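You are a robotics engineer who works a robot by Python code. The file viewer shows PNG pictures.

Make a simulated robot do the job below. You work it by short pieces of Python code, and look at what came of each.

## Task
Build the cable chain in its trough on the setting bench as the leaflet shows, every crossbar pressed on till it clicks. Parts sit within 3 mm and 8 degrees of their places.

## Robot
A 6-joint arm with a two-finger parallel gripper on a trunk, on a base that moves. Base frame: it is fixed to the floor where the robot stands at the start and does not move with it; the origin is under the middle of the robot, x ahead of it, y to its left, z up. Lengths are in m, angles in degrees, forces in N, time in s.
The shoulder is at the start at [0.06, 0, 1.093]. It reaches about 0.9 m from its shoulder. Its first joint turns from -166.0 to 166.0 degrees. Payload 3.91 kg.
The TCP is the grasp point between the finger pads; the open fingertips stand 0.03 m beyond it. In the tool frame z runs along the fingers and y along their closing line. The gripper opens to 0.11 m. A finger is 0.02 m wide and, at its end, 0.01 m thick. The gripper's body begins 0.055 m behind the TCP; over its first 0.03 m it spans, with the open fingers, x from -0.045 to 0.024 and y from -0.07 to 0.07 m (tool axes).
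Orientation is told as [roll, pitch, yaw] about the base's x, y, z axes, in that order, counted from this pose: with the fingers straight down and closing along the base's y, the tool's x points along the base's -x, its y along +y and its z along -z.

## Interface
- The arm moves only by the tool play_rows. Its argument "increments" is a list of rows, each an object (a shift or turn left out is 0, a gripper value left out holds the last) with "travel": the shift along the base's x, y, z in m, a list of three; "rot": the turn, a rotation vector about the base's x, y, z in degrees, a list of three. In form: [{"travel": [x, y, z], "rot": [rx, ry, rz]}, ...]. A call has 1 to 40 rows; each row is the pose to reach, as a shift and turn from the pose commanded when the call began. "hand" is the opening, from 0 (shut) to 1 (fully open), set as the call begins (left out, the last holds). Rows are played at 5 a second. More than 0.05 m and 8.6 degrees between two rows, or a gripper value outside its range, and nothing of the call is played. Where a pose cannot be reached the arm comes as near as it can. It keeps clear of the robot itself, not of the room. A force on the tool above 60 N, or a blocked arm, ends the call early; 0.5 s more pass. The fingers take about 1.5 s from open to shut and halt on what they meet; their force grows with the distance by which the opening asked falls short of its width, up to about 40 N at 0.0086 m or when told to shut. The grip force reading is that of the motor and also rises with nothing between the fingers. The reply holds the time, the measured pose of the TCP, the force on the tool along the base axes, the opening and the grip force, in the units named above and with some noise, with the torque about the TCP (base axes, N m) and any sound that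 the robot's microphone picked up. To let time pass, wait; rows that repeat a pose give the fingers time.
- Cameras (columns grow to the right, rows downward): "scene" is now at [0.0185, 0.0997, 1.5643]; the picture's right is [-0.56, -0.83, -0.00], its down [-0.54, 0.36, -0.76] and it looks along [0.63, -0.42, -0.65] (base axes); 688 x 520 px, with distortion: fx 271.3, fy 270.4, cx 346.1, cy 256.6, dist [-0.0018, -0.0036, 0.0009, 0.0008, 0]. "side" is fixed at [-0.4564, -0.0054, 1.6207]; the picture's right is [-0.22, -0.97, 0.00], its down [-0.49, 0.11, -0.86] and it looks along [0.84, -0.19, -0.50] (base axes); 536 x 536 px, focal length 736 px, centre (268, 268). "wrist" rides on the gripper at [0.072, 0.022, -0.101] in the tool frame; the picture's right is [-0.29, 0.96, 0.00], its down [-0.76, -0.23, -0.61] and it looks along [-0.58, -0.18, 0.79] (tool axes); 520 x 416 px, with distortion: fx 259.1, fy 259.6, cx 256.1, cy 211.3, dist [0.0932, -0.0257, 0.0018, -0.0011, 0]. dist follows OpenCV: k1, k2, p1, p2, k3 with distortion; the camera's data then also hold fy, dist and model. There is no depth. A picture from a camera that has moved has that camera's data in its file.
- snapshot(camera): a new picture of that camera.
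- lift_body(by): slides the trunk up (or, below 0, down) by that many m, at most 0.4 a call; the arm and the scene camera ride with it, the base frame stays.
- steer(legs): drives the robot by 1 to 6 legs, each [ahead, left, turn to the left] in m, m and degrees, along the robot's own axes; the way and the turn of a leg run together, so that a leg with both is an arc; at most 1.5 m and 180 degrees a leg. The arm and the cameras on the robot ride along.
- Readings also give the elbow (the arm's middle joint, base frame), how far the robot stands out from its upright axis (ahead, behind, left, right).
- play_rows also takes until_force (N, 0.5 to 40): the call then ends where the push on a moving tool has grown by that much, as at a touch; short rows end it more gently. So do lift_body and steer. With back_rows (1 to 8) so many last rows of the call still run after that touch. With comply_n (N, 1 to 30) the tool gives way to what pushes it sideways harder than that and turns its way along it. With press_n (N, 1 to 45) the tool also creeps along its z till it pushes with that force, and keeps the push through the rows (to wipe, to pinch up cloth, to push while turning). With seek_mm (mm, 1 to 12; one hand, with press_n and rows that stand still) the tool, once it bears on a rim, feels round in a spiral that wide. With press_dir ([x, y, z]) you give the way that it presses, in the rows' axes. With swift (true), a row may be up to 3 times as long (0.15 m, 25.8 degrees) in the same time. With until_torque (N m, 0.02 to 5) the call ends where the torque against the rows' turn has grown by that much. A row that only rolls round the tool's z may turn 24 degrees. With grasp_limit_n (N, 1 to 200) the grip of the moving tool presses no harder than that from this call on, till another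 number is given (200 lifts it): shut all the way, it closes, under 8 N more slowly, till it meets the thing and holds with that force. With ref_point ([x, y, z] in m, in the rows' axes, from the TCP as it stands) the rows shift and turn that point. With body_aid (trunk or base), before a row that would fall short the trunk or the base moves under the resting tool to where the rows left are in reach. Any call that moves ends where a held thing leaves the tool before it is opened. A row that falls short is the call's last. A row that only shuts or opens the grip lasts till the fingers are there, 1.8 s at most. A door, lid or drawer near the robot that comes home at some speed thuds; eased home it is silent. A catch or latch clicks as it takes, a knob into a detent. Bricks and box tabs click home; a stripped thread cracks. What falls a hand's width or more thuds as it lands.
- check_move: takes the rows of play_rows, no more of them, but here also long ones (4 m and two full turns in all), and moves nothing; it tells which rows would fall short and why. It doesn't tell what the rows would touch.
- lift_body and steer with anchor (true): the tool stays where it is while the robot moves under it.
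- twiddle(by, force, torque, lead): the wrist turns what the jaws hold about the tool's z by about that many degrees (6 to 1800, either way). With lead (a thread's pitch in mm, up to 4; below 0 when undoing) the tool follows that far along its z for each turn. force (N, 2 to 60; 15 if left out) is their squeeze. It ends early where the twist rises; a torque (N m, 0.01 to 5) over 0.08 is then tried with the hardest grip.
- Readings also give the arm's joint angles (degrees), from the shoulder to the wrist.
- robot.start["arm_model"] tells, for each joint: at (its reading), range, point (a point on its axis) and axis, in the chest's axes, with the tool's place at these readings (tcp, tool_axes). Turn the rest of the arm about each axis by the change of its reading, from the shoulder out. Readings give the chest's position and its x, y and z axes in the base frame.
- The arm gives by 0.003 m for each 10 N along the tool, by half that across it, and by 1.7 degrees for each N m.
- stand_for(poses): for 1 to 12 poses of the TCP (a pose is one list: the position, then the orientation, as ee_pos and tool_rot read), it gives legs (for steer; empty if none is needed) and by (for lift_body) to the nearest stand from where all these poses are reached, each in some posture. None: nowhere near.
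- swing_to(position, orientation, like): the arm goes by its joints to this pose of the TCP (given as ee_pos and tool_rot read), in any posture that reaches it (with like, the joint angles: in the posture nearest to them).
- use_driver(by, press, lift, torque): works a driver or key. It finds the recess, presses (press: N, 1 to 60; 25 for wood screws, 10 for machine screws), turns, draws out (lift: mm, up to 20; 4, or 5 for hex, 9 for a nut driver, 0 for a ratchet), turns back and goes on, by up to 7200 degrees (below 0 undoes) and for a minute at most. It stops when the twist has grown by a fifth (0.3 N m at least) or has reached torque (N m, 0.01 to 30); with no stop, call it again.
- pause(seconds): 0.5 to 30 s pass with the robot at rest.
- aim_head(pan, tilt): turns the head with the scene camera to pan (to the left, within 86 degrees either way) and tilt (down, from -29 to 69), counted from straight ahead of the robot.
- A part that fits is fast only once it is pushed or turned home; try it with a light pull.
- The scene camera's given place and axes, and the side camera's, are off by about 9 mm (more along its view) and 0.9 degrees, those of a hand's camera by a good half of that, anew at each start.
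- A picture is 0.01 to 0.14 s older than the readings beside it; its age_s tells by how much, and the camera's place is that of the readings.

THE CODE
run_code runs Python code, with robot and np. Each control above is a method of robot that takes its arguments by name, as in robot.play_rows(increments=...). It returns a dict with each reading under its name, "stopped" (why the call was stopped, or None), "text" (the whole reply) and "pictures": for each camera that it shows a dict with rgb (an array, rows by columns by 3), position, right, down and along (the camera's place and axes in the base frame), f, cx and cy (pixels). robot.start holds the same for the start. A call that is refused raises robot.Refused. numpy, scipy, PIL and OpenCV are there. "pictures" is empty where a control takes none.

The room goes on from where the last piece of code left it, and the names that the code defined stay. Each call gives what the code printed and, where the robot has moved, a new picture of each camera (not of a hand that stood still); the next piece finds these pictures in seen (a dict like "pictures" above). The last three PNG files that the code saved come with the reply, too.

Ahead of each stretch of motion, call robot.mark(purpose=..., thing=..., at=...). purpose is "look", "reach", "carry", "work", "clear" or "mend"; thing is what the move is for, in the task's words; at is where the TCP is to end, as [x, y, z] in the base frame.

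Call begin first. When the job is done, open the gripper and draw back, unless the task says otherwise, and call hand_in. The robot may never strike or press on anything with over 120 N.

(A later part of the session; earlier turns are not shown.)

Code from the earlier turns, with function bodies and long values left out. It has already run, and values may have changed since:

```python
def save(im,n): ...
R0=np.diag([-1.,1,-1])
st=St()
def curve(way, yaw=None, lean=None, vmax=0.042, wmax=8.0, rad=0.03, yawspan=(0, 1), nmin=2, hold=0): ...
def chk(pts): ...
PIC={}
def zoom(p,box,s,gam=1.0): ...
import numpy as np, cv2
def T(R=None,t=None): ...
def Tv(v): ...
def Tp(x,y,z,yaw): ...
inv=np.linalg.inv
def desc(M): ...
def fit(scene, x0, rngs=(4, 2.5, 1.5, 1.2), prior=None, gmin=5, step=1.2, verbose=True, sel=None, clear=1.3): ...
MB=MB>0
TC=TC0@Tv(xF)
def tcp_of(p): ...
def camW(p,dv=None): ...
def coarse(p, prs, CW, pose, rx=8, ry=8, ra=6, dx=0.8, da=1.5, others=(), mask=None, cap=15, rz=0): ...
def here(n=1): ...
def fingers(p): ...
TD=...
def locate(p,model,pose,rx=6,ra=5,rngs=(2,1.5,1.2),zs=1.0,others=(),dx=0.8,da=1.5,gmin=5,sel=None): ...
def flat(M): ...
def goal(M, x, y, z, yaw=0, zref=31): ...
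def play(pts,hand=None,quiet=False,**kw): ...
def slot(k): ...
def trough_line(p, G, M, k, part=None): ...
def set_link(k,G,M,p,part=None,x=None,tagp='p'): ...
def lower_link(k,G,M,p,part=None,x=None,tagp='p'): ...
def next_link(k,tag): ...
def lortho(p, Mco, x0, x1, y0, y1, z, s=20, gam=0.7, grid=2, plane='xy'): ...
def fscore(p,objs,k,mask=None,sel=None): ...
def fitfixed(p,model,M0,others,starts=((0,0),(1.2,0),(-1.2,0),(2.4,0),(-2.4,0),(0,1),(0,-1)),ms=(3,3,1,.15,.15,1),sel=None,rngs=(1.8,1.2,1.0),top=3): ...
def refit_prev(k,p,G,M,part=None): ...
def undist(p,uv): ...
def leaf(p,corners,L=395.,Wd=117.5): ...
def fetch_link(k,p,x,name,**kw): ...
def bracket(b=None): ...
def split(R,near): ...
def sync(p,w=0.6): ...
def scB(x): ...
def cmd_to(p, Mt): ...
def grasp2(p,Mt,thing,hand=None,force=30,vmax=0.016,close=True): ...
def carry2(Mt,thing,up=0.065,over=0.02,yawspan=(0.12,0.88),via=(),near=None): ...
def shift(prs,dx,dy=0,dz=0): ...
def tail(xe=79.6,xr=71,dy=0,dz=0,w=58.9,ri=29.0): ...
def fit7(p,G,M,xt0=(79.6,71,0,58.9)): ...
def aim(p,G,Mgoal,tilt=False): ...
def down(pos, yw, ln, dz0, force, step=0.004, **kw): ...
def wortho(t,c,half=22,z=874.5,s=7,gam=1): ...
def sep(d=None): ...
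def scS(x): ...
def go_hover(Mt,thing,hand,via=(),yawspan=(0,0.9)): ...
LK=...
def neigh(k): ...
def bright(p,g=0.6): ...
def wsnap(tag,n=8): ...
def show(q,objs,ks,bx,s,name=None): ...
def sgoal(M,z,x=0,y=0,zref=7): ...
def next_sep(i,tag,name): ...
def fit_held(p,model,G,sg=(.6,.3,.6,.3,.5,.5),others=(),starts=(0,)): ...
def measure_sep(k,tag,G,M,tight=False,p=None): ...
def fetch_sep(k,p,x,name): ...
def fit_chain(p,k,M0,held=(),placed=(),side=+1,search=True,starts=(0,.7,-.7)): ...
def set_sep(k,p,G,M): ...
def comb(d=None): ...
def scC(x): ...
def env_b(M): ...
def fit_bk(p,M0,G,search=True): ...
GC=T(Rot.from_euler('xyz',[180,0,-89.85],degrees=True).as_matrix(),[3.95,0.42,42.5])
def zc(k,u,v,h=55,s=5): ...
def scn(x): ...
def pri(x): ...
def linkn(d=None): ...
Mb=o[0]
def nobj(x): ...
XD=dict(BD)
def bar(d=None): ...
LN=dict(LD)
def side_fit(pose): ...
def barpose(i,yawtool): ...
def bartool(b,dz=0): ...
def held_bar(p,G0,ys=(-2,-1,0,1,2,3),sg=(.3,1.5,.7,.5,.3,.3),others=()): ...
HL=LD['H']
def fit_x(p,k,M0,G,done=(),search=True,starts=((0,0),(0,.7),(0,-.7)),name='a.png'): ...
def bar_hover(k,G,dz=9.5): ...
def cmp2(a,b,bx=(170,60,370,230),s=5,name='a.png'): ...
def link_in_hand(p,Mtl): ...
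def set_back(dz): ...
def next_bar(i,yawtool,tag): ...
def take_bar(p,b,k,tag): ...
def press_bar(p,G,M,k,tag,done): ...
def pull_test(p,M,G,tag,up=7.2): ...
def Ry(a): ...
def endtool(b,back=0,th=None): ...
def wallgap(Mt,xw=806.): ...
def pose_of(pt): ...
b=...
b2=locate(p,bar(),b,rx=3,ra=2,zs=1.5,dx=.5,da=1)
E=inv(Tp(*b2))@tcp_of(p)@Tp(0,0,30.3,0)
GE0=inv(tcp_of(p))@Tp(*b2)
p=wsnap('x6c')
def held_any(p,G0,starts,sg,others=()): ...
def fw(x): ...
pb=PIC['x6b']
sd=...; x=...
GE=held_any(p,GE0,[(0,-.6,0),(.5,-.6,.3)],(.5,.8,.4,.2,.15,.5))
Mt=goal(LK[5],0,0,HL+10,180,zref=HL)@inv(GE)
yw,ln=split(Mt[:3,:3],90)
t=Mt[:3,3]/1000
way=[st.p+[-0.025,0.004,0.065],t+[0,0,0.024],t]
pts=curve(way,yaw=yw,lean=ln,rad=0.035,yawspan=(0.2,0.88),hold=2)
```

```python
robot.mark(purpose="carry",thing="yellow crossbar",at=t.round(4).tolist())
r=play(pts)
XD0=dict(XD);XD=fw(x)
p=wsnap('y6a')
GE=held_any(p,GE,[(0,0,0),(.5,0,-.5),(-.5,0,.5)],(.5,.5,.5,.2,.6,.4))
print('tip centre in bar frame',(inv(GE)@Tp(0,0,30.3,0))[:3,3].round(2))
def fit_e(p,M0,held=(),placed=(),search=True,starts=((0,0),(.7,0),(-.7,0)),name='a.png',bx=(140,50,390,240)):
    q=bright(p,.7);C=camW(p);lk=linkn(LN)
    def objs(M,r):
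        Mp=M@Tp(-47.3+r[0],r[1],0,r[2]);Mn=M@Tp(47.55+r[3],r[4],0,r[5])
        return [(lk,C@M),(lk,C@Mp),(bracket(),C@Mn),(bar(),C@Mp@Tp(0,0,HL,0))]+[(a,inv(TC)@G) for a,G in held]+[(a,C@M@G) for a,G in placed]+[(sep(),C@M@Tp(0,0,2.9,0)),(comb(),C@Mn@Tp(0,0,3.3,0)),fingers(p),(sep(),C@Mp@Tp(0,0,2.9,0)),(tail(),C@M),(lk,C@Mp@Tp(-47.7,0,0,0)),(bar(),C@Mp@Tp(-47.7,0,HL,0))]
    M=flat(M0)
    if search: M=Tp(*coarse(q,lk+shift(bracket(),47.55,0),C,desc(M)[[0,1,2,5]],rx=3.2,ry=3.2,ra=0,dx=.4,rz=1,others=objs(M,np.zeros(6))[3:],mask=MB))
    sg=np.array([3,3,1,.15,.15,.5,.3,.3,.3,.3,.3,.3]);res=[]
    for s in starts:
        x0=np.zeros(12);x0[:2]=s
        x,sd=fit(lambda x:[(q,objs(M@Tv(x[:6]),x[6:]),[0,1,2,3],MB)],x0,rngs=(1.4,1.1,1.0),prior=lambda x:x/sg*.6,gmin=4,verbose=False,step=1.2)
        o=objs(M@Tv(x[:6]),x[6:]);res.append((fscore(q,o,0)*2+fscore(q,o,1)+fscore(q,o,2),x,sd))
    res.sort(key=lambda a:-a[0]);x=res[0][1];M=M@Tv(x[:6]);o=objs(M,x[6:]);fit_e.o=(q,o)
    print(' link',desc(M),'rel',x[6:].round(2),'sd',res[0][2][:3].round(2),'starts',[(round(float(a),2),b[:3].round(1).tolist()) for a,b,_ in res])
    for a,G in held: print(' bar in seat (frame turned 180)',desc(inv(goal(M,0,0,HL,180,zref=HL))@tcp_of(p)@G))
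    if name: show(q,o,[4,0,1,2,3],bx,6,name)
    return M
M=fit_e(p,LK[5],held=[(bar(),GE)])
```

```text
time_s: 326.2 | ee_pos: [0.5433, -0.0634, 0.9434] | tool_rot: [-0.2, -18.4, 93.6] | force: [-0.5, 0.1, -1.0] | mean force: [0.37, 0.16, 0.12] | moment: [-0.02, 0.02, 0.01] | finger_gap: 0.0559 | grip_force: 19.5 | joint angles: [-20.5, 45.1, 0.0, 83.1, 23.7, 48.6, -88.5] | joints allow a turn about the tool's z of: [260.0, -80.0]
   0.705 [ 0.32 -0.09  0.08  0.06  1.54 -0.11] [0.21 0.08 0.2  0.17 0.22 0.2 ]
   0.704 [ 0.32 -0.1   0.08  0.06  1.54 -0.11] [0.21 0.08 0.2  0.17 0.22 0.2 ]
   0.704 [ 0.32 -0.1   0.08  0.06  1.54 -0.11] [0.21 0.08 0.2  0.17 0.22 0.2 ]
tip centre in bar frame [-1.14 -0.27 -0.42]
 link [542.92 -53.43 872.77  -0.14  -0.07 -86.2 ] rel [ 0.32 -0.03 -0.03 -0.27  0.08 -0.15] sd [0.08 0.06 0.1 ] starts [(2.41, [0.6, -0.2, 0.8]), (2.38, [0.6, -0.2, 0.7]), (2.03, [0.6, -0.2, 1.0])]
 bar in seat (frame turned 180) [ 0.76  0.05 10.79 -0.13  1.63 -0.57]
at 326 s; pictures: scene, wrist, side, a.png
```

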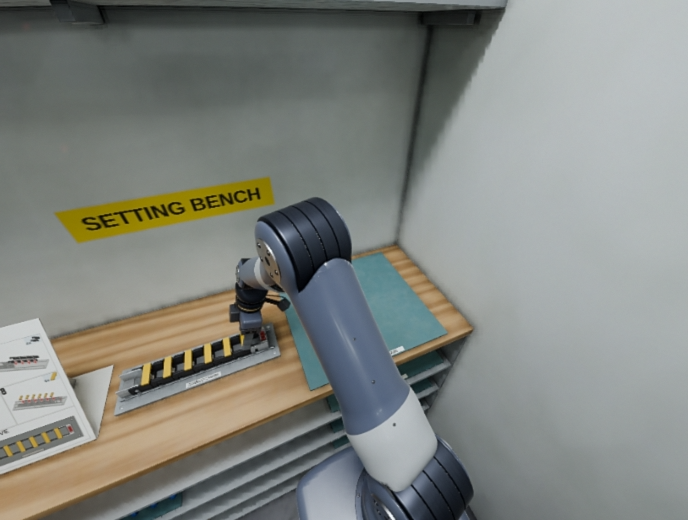

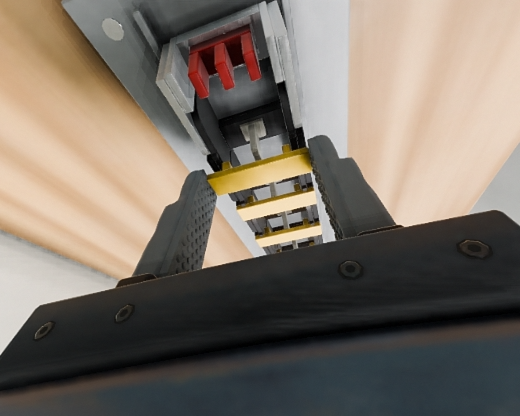

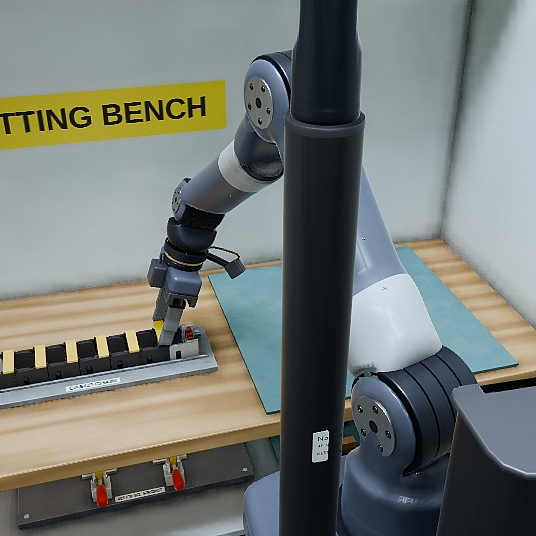

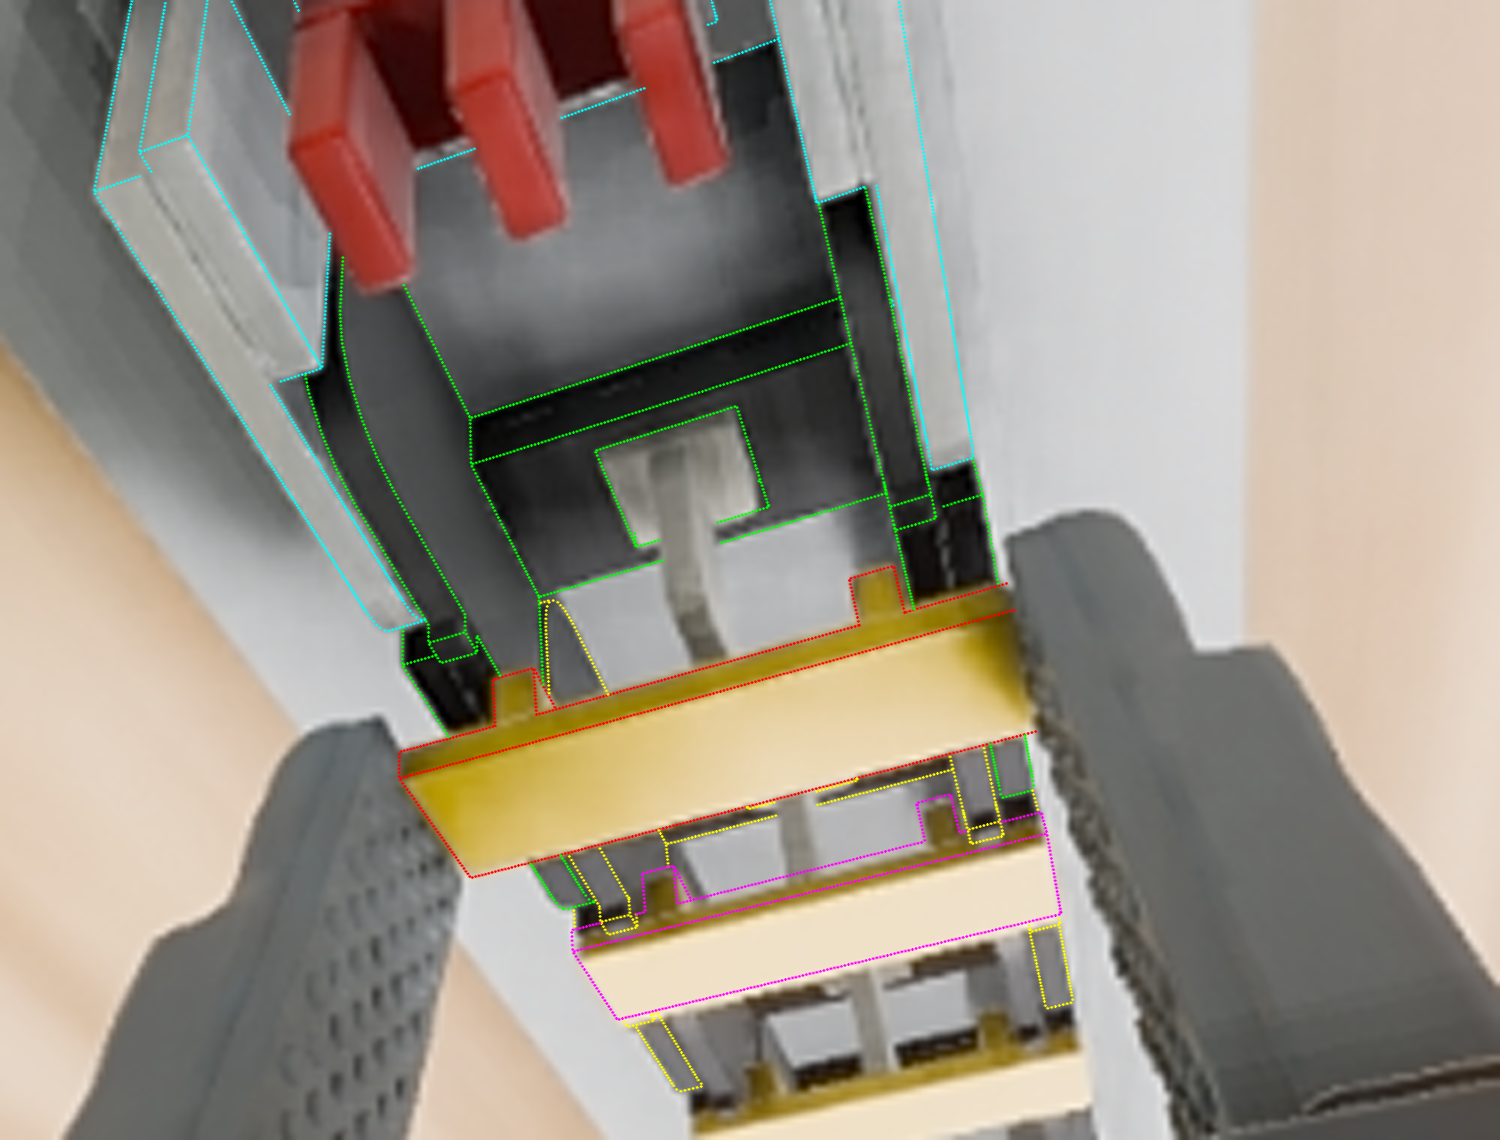

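```python
XD1=dict(XD);XD=dict(XD0);XD.update(y0=15.1,y1=19.0,lh=5.85)
GEb=held_any(p,GE,[(0,0,0),(.5,0,-.5),(-.5,0,.5)],(.5,.5,.5,.2,1.5,.4))
Mb2=fit_e(p,M,held=[(bar(),GEb)],search=False,name='b.png')
GE=GEb;M=Mb2
pos,yw,ln=aim(p,GE,goal(M,-0.05,0,HL-0.5,180,zref=HL))
robot.mark(purpose="carry",thing="yellow crossbar",at=(pos+[0,0,0.002]).round(4).tolist())
r=down(pos,yw,ln,1.5,3,step=0.002)
p=wsnap('y6b')
GE2=held_any(p,GE,[(0,0,0),(.5,0,-.5),(-.5,0,.5)],(.5,.5,.5,.2,1.5,.4))
M=fit_e(p,M,held=[(bar(),GE2)])
```

```text
0.765 [ 0.13 -0.1  -0.44  0.05 -1.18  0.28] [0.22 0.08 0.19 0.17 0.24 0.2 ]
   0.765 [ 0.13 -0.1  -0.44  0.05 -1.18  0.28] [0.22 0.08 0.19 0.17 0.24 0.2 ]
   0.765 [ 0.13 -0.1  -0.44  0.05 -1.18  0.28] [0.22 0.08 0.19 0.17 0.24 0.2 ]
 link [542.84 -53.61 873.09  -0.14   0.05 -86.25] rel [-0.49 -0.05  0.05 -0.38  0.18 -0.06] sd [0.08 0.06 0.09] starts [(2.39, [0.2, -0.1, 0.3]), (2.39, [0.2, -0.1, 0.3]), (2.16, [0.2, -0.1, 0.3])]
 bar in seat (frame turned 180) [ 1.12 -0.14 10.03 -0.07  0.45 -0.24]
shift mm [ -0.02  -1.07 -10.53] turn [0.44 0.1  0.24]
time_s: 328.1 | ee_pos: [0.5451, -0.0636, 0.9345] | tool_rot: [0.0, -18.3, 94.1] | force: [-0.4, 1.4, -0.6] | moment: [-0.01, -0.01, 0.0] | finger_gap: 0.0559 | grip_force: 19.4 | joint angles: [-20.4, 46.0, 0.0, 83.1, 24.0, 48.1, -89.5] | joints allow a turn about the tool's z of: [260.0, -80.0] | stopped in row 6: the force on the tool changed by as much as was asked; the commanded pose now lies on the row's line, as far along as the tool got
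ENDED: stopped in row 6: the force on the tool  | short of aim by [1.8 0.9 1.6]
 went down 8.9
   0.811 [-0.09  0.1   0.08  0.04 -0.06 -0.01] [0.22 0.08 0.2  0.17 0.22 0.2 ]
   0.811 [-0.09  0.1   0.08  0.04 -0.06 -0.01] [0.22 0.08 0.2  0.17 0.22 0.2 ]
   0.811 [-0.09  0.1   0.08  0.04 -0.06 -0.01] [0.22 0.08 0.2  0.17 0.22 0.2 ]
 link [543.88 -53.58 872.17  -0.1    0.05 -86.37] rel [-0.69 -0.27  0.16 -0.36  0.18 -0.06] sd [0.08 0.06 0.09] starts [(2.41, [0.4, -0.2, 0.1]), (2.41, [0.4, -0.2, 0.1]), (2.21, [0.3, -0.2, 0.1])]
 bar in seat (frame turned 180) [ 0.34 -0.17  2.54  0.08  0.4   0.4 ]
at 328 s; pictures: scene, wrist, side, b.png, a.png
```

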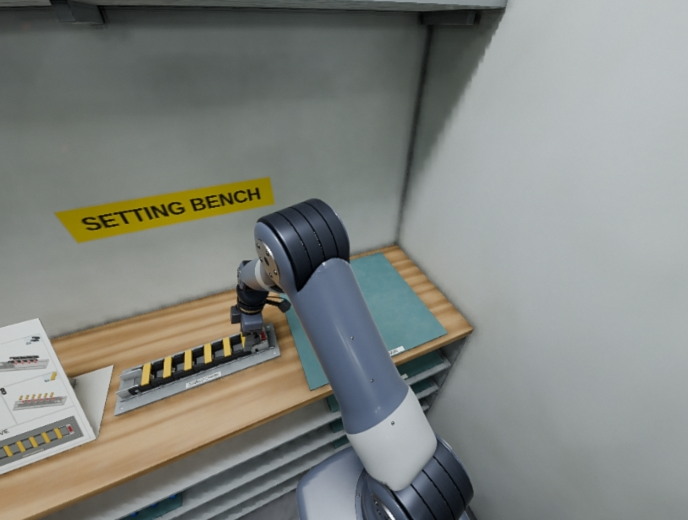

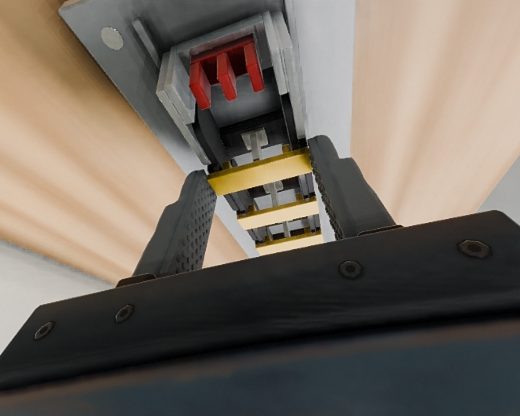

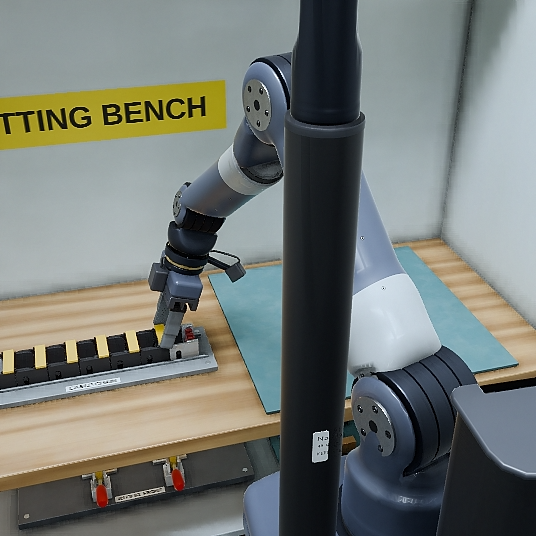

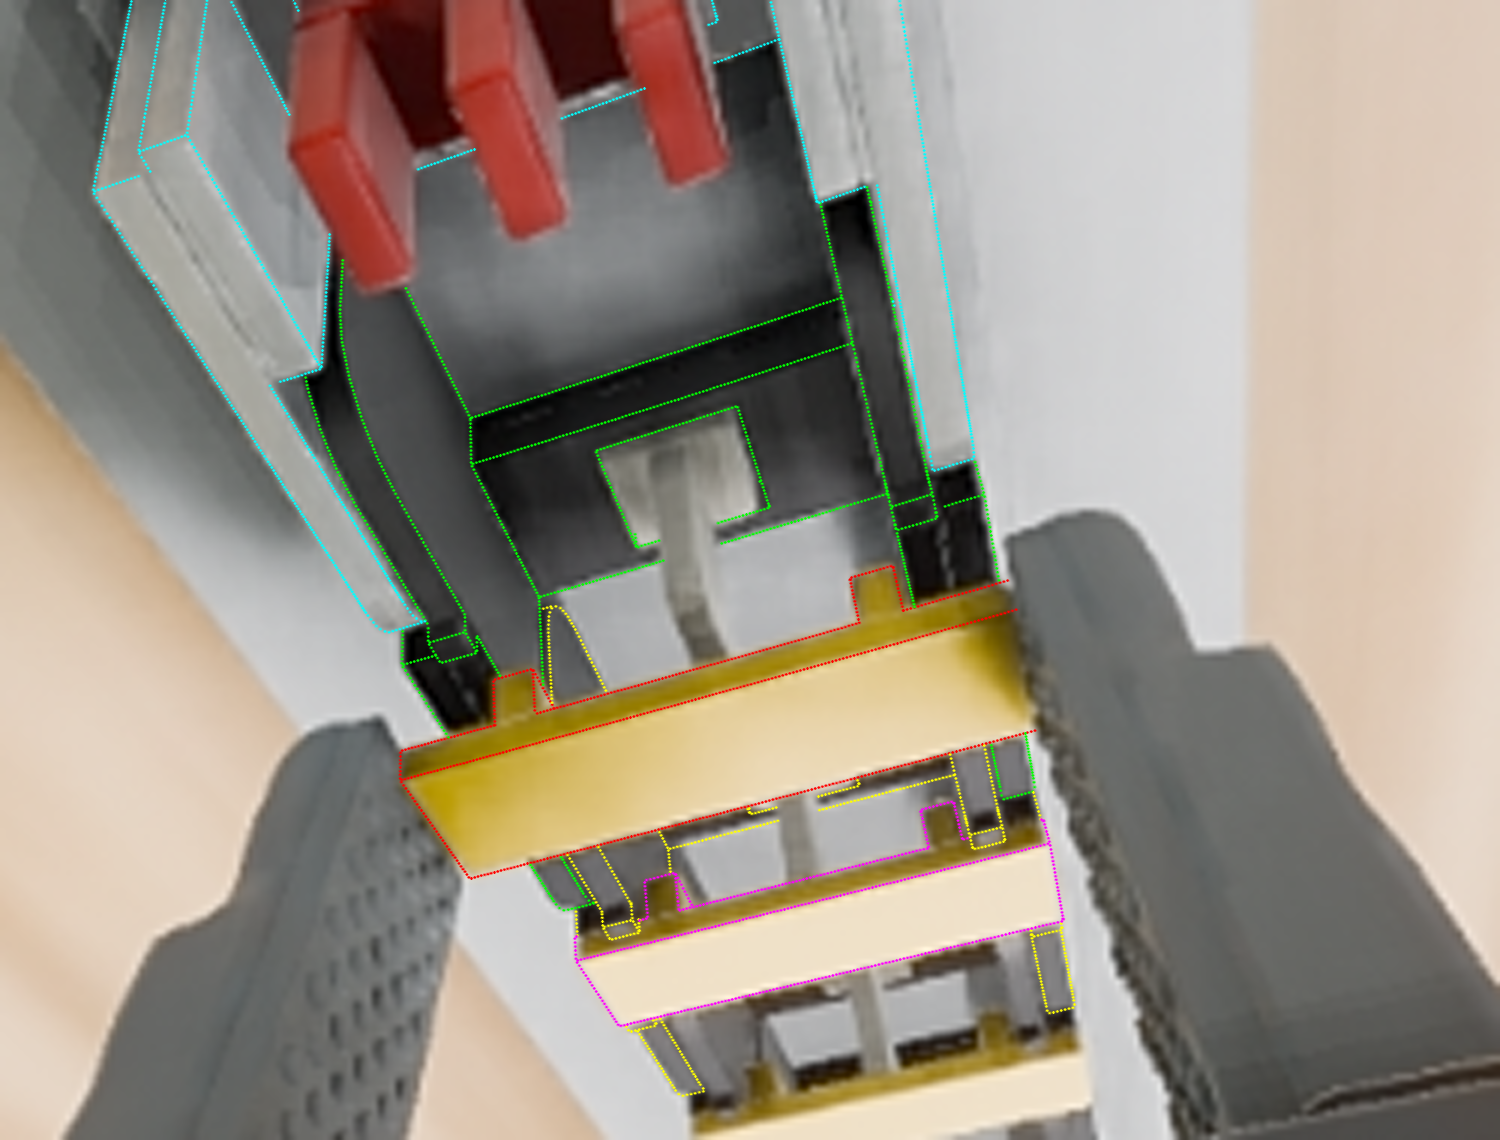

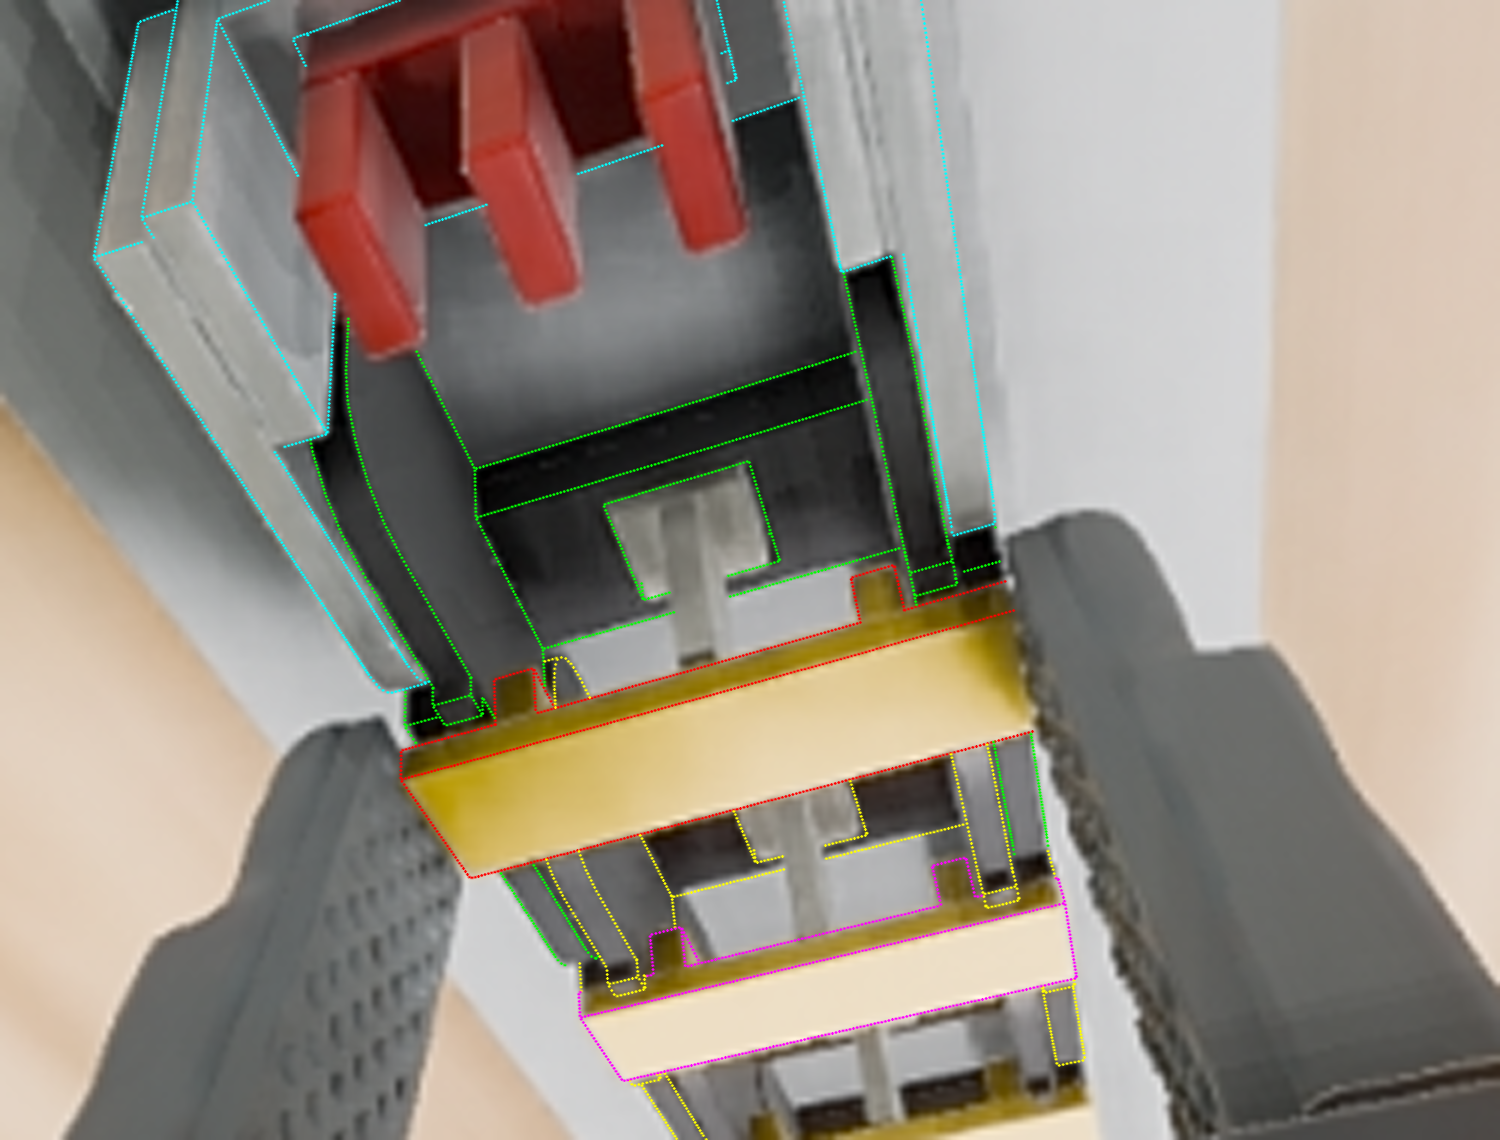

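```python
Mt=goal(M,0,0,HL+3.55+9+30.3,180,zref=HL)@T(R0)
pos,yw,ln=cmd_to(p,Mt);print(pos,yw,ln,st.p)
pts=here(3)+curve([st.p+[0,0,0.008],pos],yaw=yw,lean=ln,vmax=0.01,wmax=5,rad=0.005,yawspan=(0.1,1),hold=1)
assert chk(pts)
robot.mark(purpose="reach",thing="yellow crossbar",at=pos.round(4).tolist())
r=play(pts,hand=0.58)
p=wsnap('y6c')
S0=Tp(0,0,HL,180)
M=fit_e(p,M,placed=[(bar(),S0)],name=None)
q,o=fit_e.o
res=[]
for s in [(0,0,0),(0,0,1.2),(0,0,2.3),(.7,0,0),(-.7,0,0)]:
    x0=np.zeros(6);x0[:3]=s
    x,sd=fit(lambda x:[(q,[(bar(),camW(p)@M@S0@Tv(x))]+o[:4]+o[5:],[0],MB)],x0,rngs=(1.4,1.1,1.),step=.6,prior=lambda x:x/np.array([1,1,2,3,5,1.5])*.6,gmin=4,verbose=False)
    res.append((fscore(q,[(bar(),camW(p)@M@S0@Tv(x))]+o[:4]+o[5:],0),x));print(round(res[-1][0],2),x.round(2))
x=max(res,key=lambda a:a[0])[1]
show(q,[(bar(),camW(p)@M@S0@Tv(x))]+o[:4]+o[5:],[0,1,2,3,4],(150,60,380,240),7,'a.png')
```

```text
[ 0.54178562 -0.05352157  0.94536116] 93.57554396976289 [0. 0. 0.] [ 0.54297105 -0.06386547  0.93377342]
time_s: 330.5 | ee_pos: [0.5416, -0.0536, 0.9466] | tool_rot: [0.0, 0.3, 93.6] | force: [-0.1, 0.6, 0.7] | moment: [0.0, -0.01, 0.0] | finger_gap: 0.0637 | grip_force: 0.1 | joint angles: [-28.6, 46.7, 0.0, 76.9, -0.3, 56.5, -65.0] | joints allow a turn about the tool's z of: [230.0, -100.0]
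 link [543.01 -53.45 873.59  -0.18   0.05 -86.21] rel [-0.44 -0.19  0.04 -0.31 -0.02 -0.15] sd [0.07 0.06 0.11] starts [(2.39, [0.6, -0.5, 1.4]), (2.37, [0.5, -0.5, 1.4]), (2.24, [0.6, -0.4, 1.1])]
0.69 [ 0.74 -0.07 -0.11  0.07 -5.37 -0.51]
0.75 [ 0.69 -0.08 -0.04 -0.17 -1.86 -0.83]
0.75 [ 0.68 -0.07 -0.03 -0.15 -1.79 -0.82]
0.75 [ 0.69 -0.08 -0.04 -0.17 -1.84 -0.83]
0.48 [-0.43 -0.04  0.12  0.46 -4.99 -0.47]
at 330 s; pictures: scene, wrist, side, a.png
```

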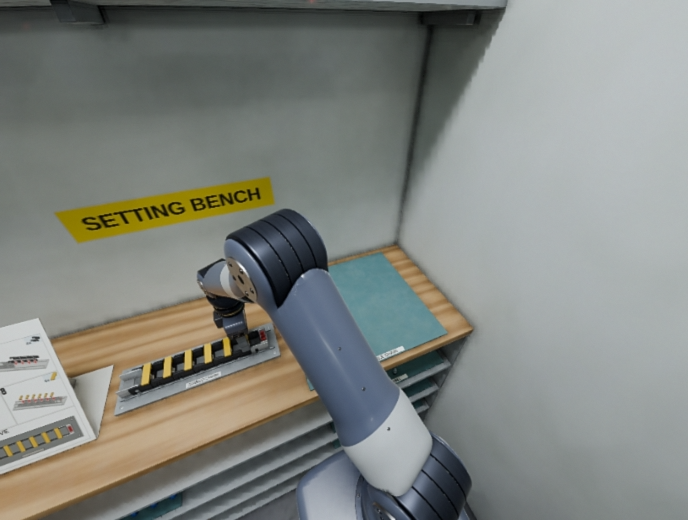

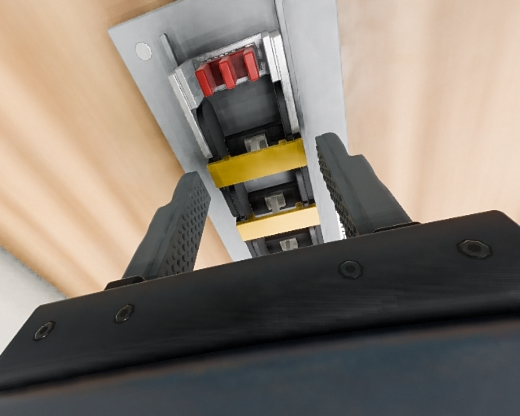

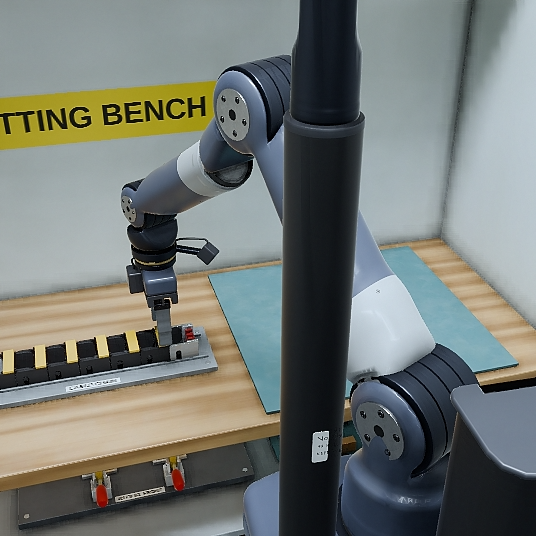

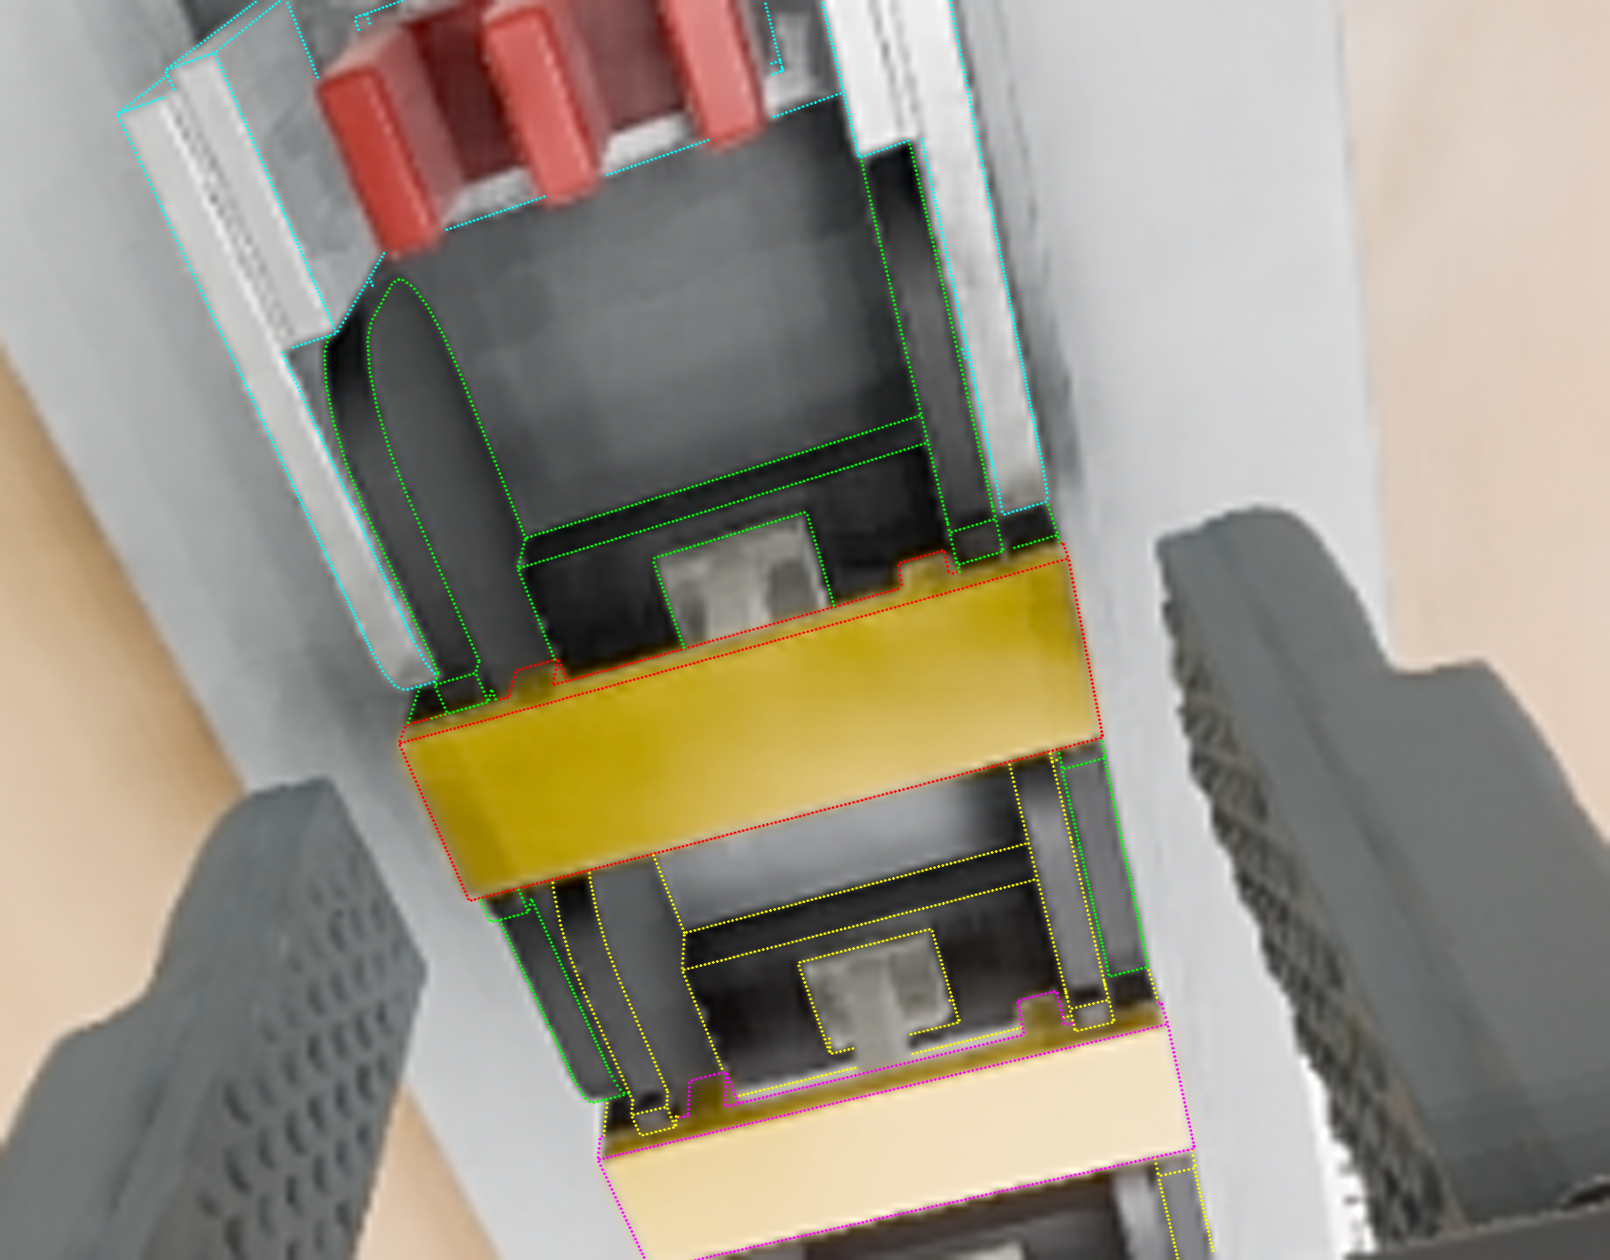

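```python
Mt=goal(M,-0.5,0,HL+3.55-5.5+30.3,180,zref=HL)@T(R0)
pos,yw,ln=cmd_to(p,Mt);print(pos,st.p)
robot.mark(purpose="work",thing="yellow crossbar",at=(pos+[0,0,0.005]).round(4).tolist())
r=down(pos,yw,ln,1.5,12,step=0.002,hand=0.26)
p=wsnap('y6d');save(zoom(p,(150,60,380,240),6,.7),'a.png')
```

```text
[ 0.54300708 -0.05208412  0.93161595] [ 0.54178562 -0.05352157  0.94536116]
time_s: 332.4 | ee_pos: [0.5438, -0.0529, 0.9388] | tool_rot: [0.0, 0.2, 93.6] | force: [0.2, -1.9, 11.6] | moment: [-0.05, 0.03, 0.0] | finger_gap: 0.0292 | grip_force: 0.3 | joint angles: [-28.6, 47.9, 0.0, 76.5, -0.2, 55.6, -65.0] | joints allow a turn about the tool's z of: [230.0, -100.0] | heard: snap
 went down 7.8
at 332 s; pictures: scene, wrist, side, a.png
```

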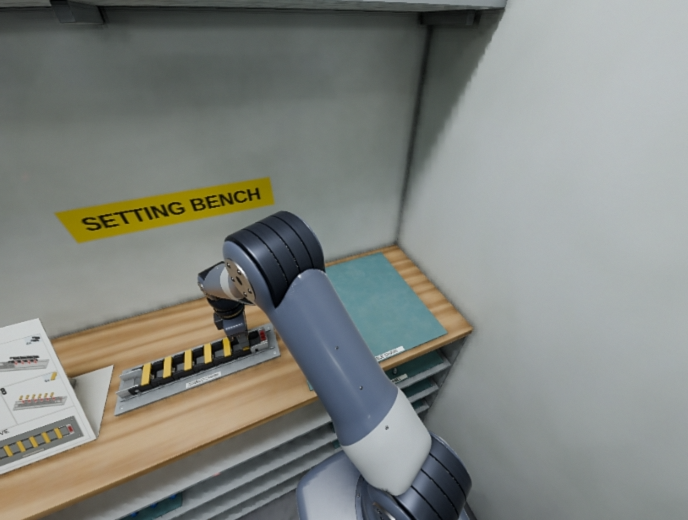

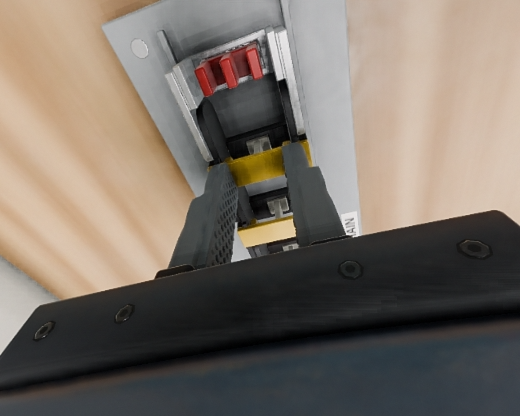

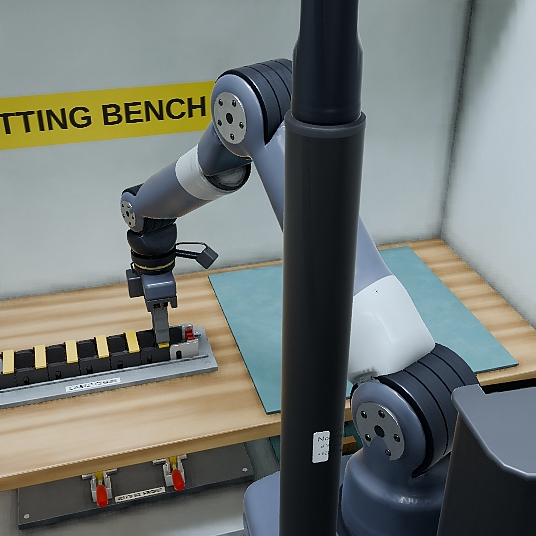

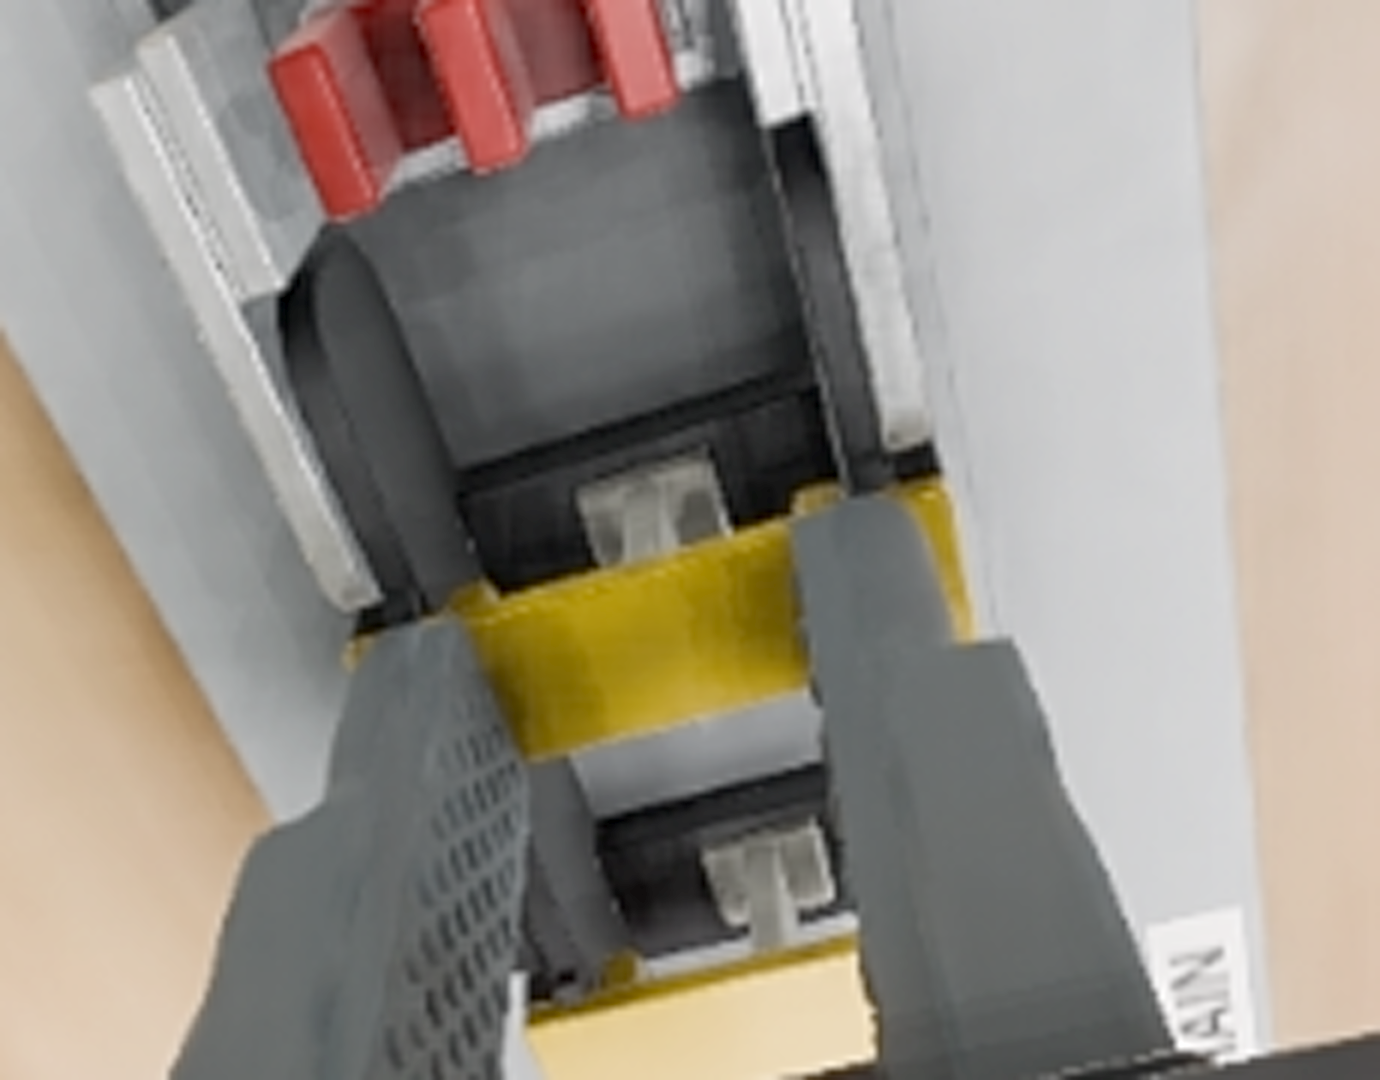

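```python
def chain_end(p,M5,placed,held=()):
    q=bright(p,.8);C=camW(p);lk=linkn(LN)
    def objs(M,r):
        Mp=M@Tp(-47.5+r[0],r[1],0,r[2]);Mn=M@Tp(47.4+r[3],r[4],0,r[5])
        o=[(lk,C@M),(lk,C@Mp),(bracket(),C@Mn),(tail(79.6+r[6],70.7+r[6]+r[9],r[7],0,58.55),C@M@Tp(0,0,0,r[8])),(sep(),C@M@Tp(0,0,2.9,0)),(comb(),C@Mn@Tp(0,0,3.3,0)),fingers(p),(sep(),C@Mp@Tp(0,0,2.9,0))]
        return o+[(bar(),C@(M,Mp)[j]@Tp(0,0,HL,0)) for j in placed]+[(a,inv(TC)@G) for a,G in held]
    sg=np.r_[3,3,1,.15,.15,.5,.4,.3,.3,.4,.3,.3,2,.5,.3,.3];res=[]
    for s in (-1,0,1):
        x0=np.zeros(16);x0[12]=s
        x,sd=fit(lambda x:[(q,objs(M5@Tv(x[:6]),x[6:]),[0,1,2,3],MB)],x0,rngs=(1.6,1.2,1.0),prior=lambda x:x/sg*.6,gmin=4,verbose=False)
        o=objs(M5@Tv(x[:6]),x[6:]);res.append((sum(fscore(q,o,j) for j in range(4)),x,sd,o))
    _,x,sd,o=max(res,key=lambda a:a[0])
    print(p['tag'],'link6 to trough end %.2f (sd %.2f)'%(79.6+x[12],sd[12]),'bracket to end %.2f'%(79.6+x[12]-47.4-x[9]),'dy %.2f'%x[13],'prev %.2f next %.2f'%(47.5-x[6],47.4+x[9]),[round(79.6+a[1][12],2) for a in res])
    return q,o
q1,o1=chain_end(PIC['m5'],o[0] if False else Mb@Tp(-47.6,0,0,0),[],[(comb(),GC)])
q2,o2=chain_end(PIC['y6c'],M,[0,1])
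q3,o3=chain_end(PIC['q6c'],LK[5],[])
save(show(q2,o2,[3,2,0,1],(90,0,360,220),6),'a.png')
print(TD)
```

```text
m5 link6 to trough end 80.57 (sd 0.09) bracket to end 33.24 dy -0.48 prev 47.30 next 47.32 [np.float64(80.41), np.float64(80.56), np.float64(80.57)]
y6c link6 to trough end 80.04 (sd 0.09) bracket to end 32.90 dy -0.25 prev 47.49 next 47.14 [np.float64(78.57), np.float64(79.15), np.float64(80.04)]
q6c link6 to trough end 79.59 (sd 0.10) bracket to end 32.75 dy -0.15 prev 47.28 next 46.84 [np.float64(77.94), np.float64(78.7), np.float64(79.59)]
{'xa': np.float64(49.93695159837258), 'xb': 345, 'w': np.float64(58.151363792328894), 'ri': np.float64(28.854842676761834), 'rt': np.float64(2.8125233515740655), 'rh': np.float64(5.324967251702047), 'ra': 41, 'rb': 338, 'bx': np.float64(38.674112071122295), 'bf': np.float64(15.663581243787817), 'fh': 3, 'Wi': np.float64(23.492903647945784), 't': np.float64(3.6627378297785773), 'Lp': np.float64(13.393541387860791), 'H': np.float64(31.43569930607415)}
at 332 s; pictures: a.png
```

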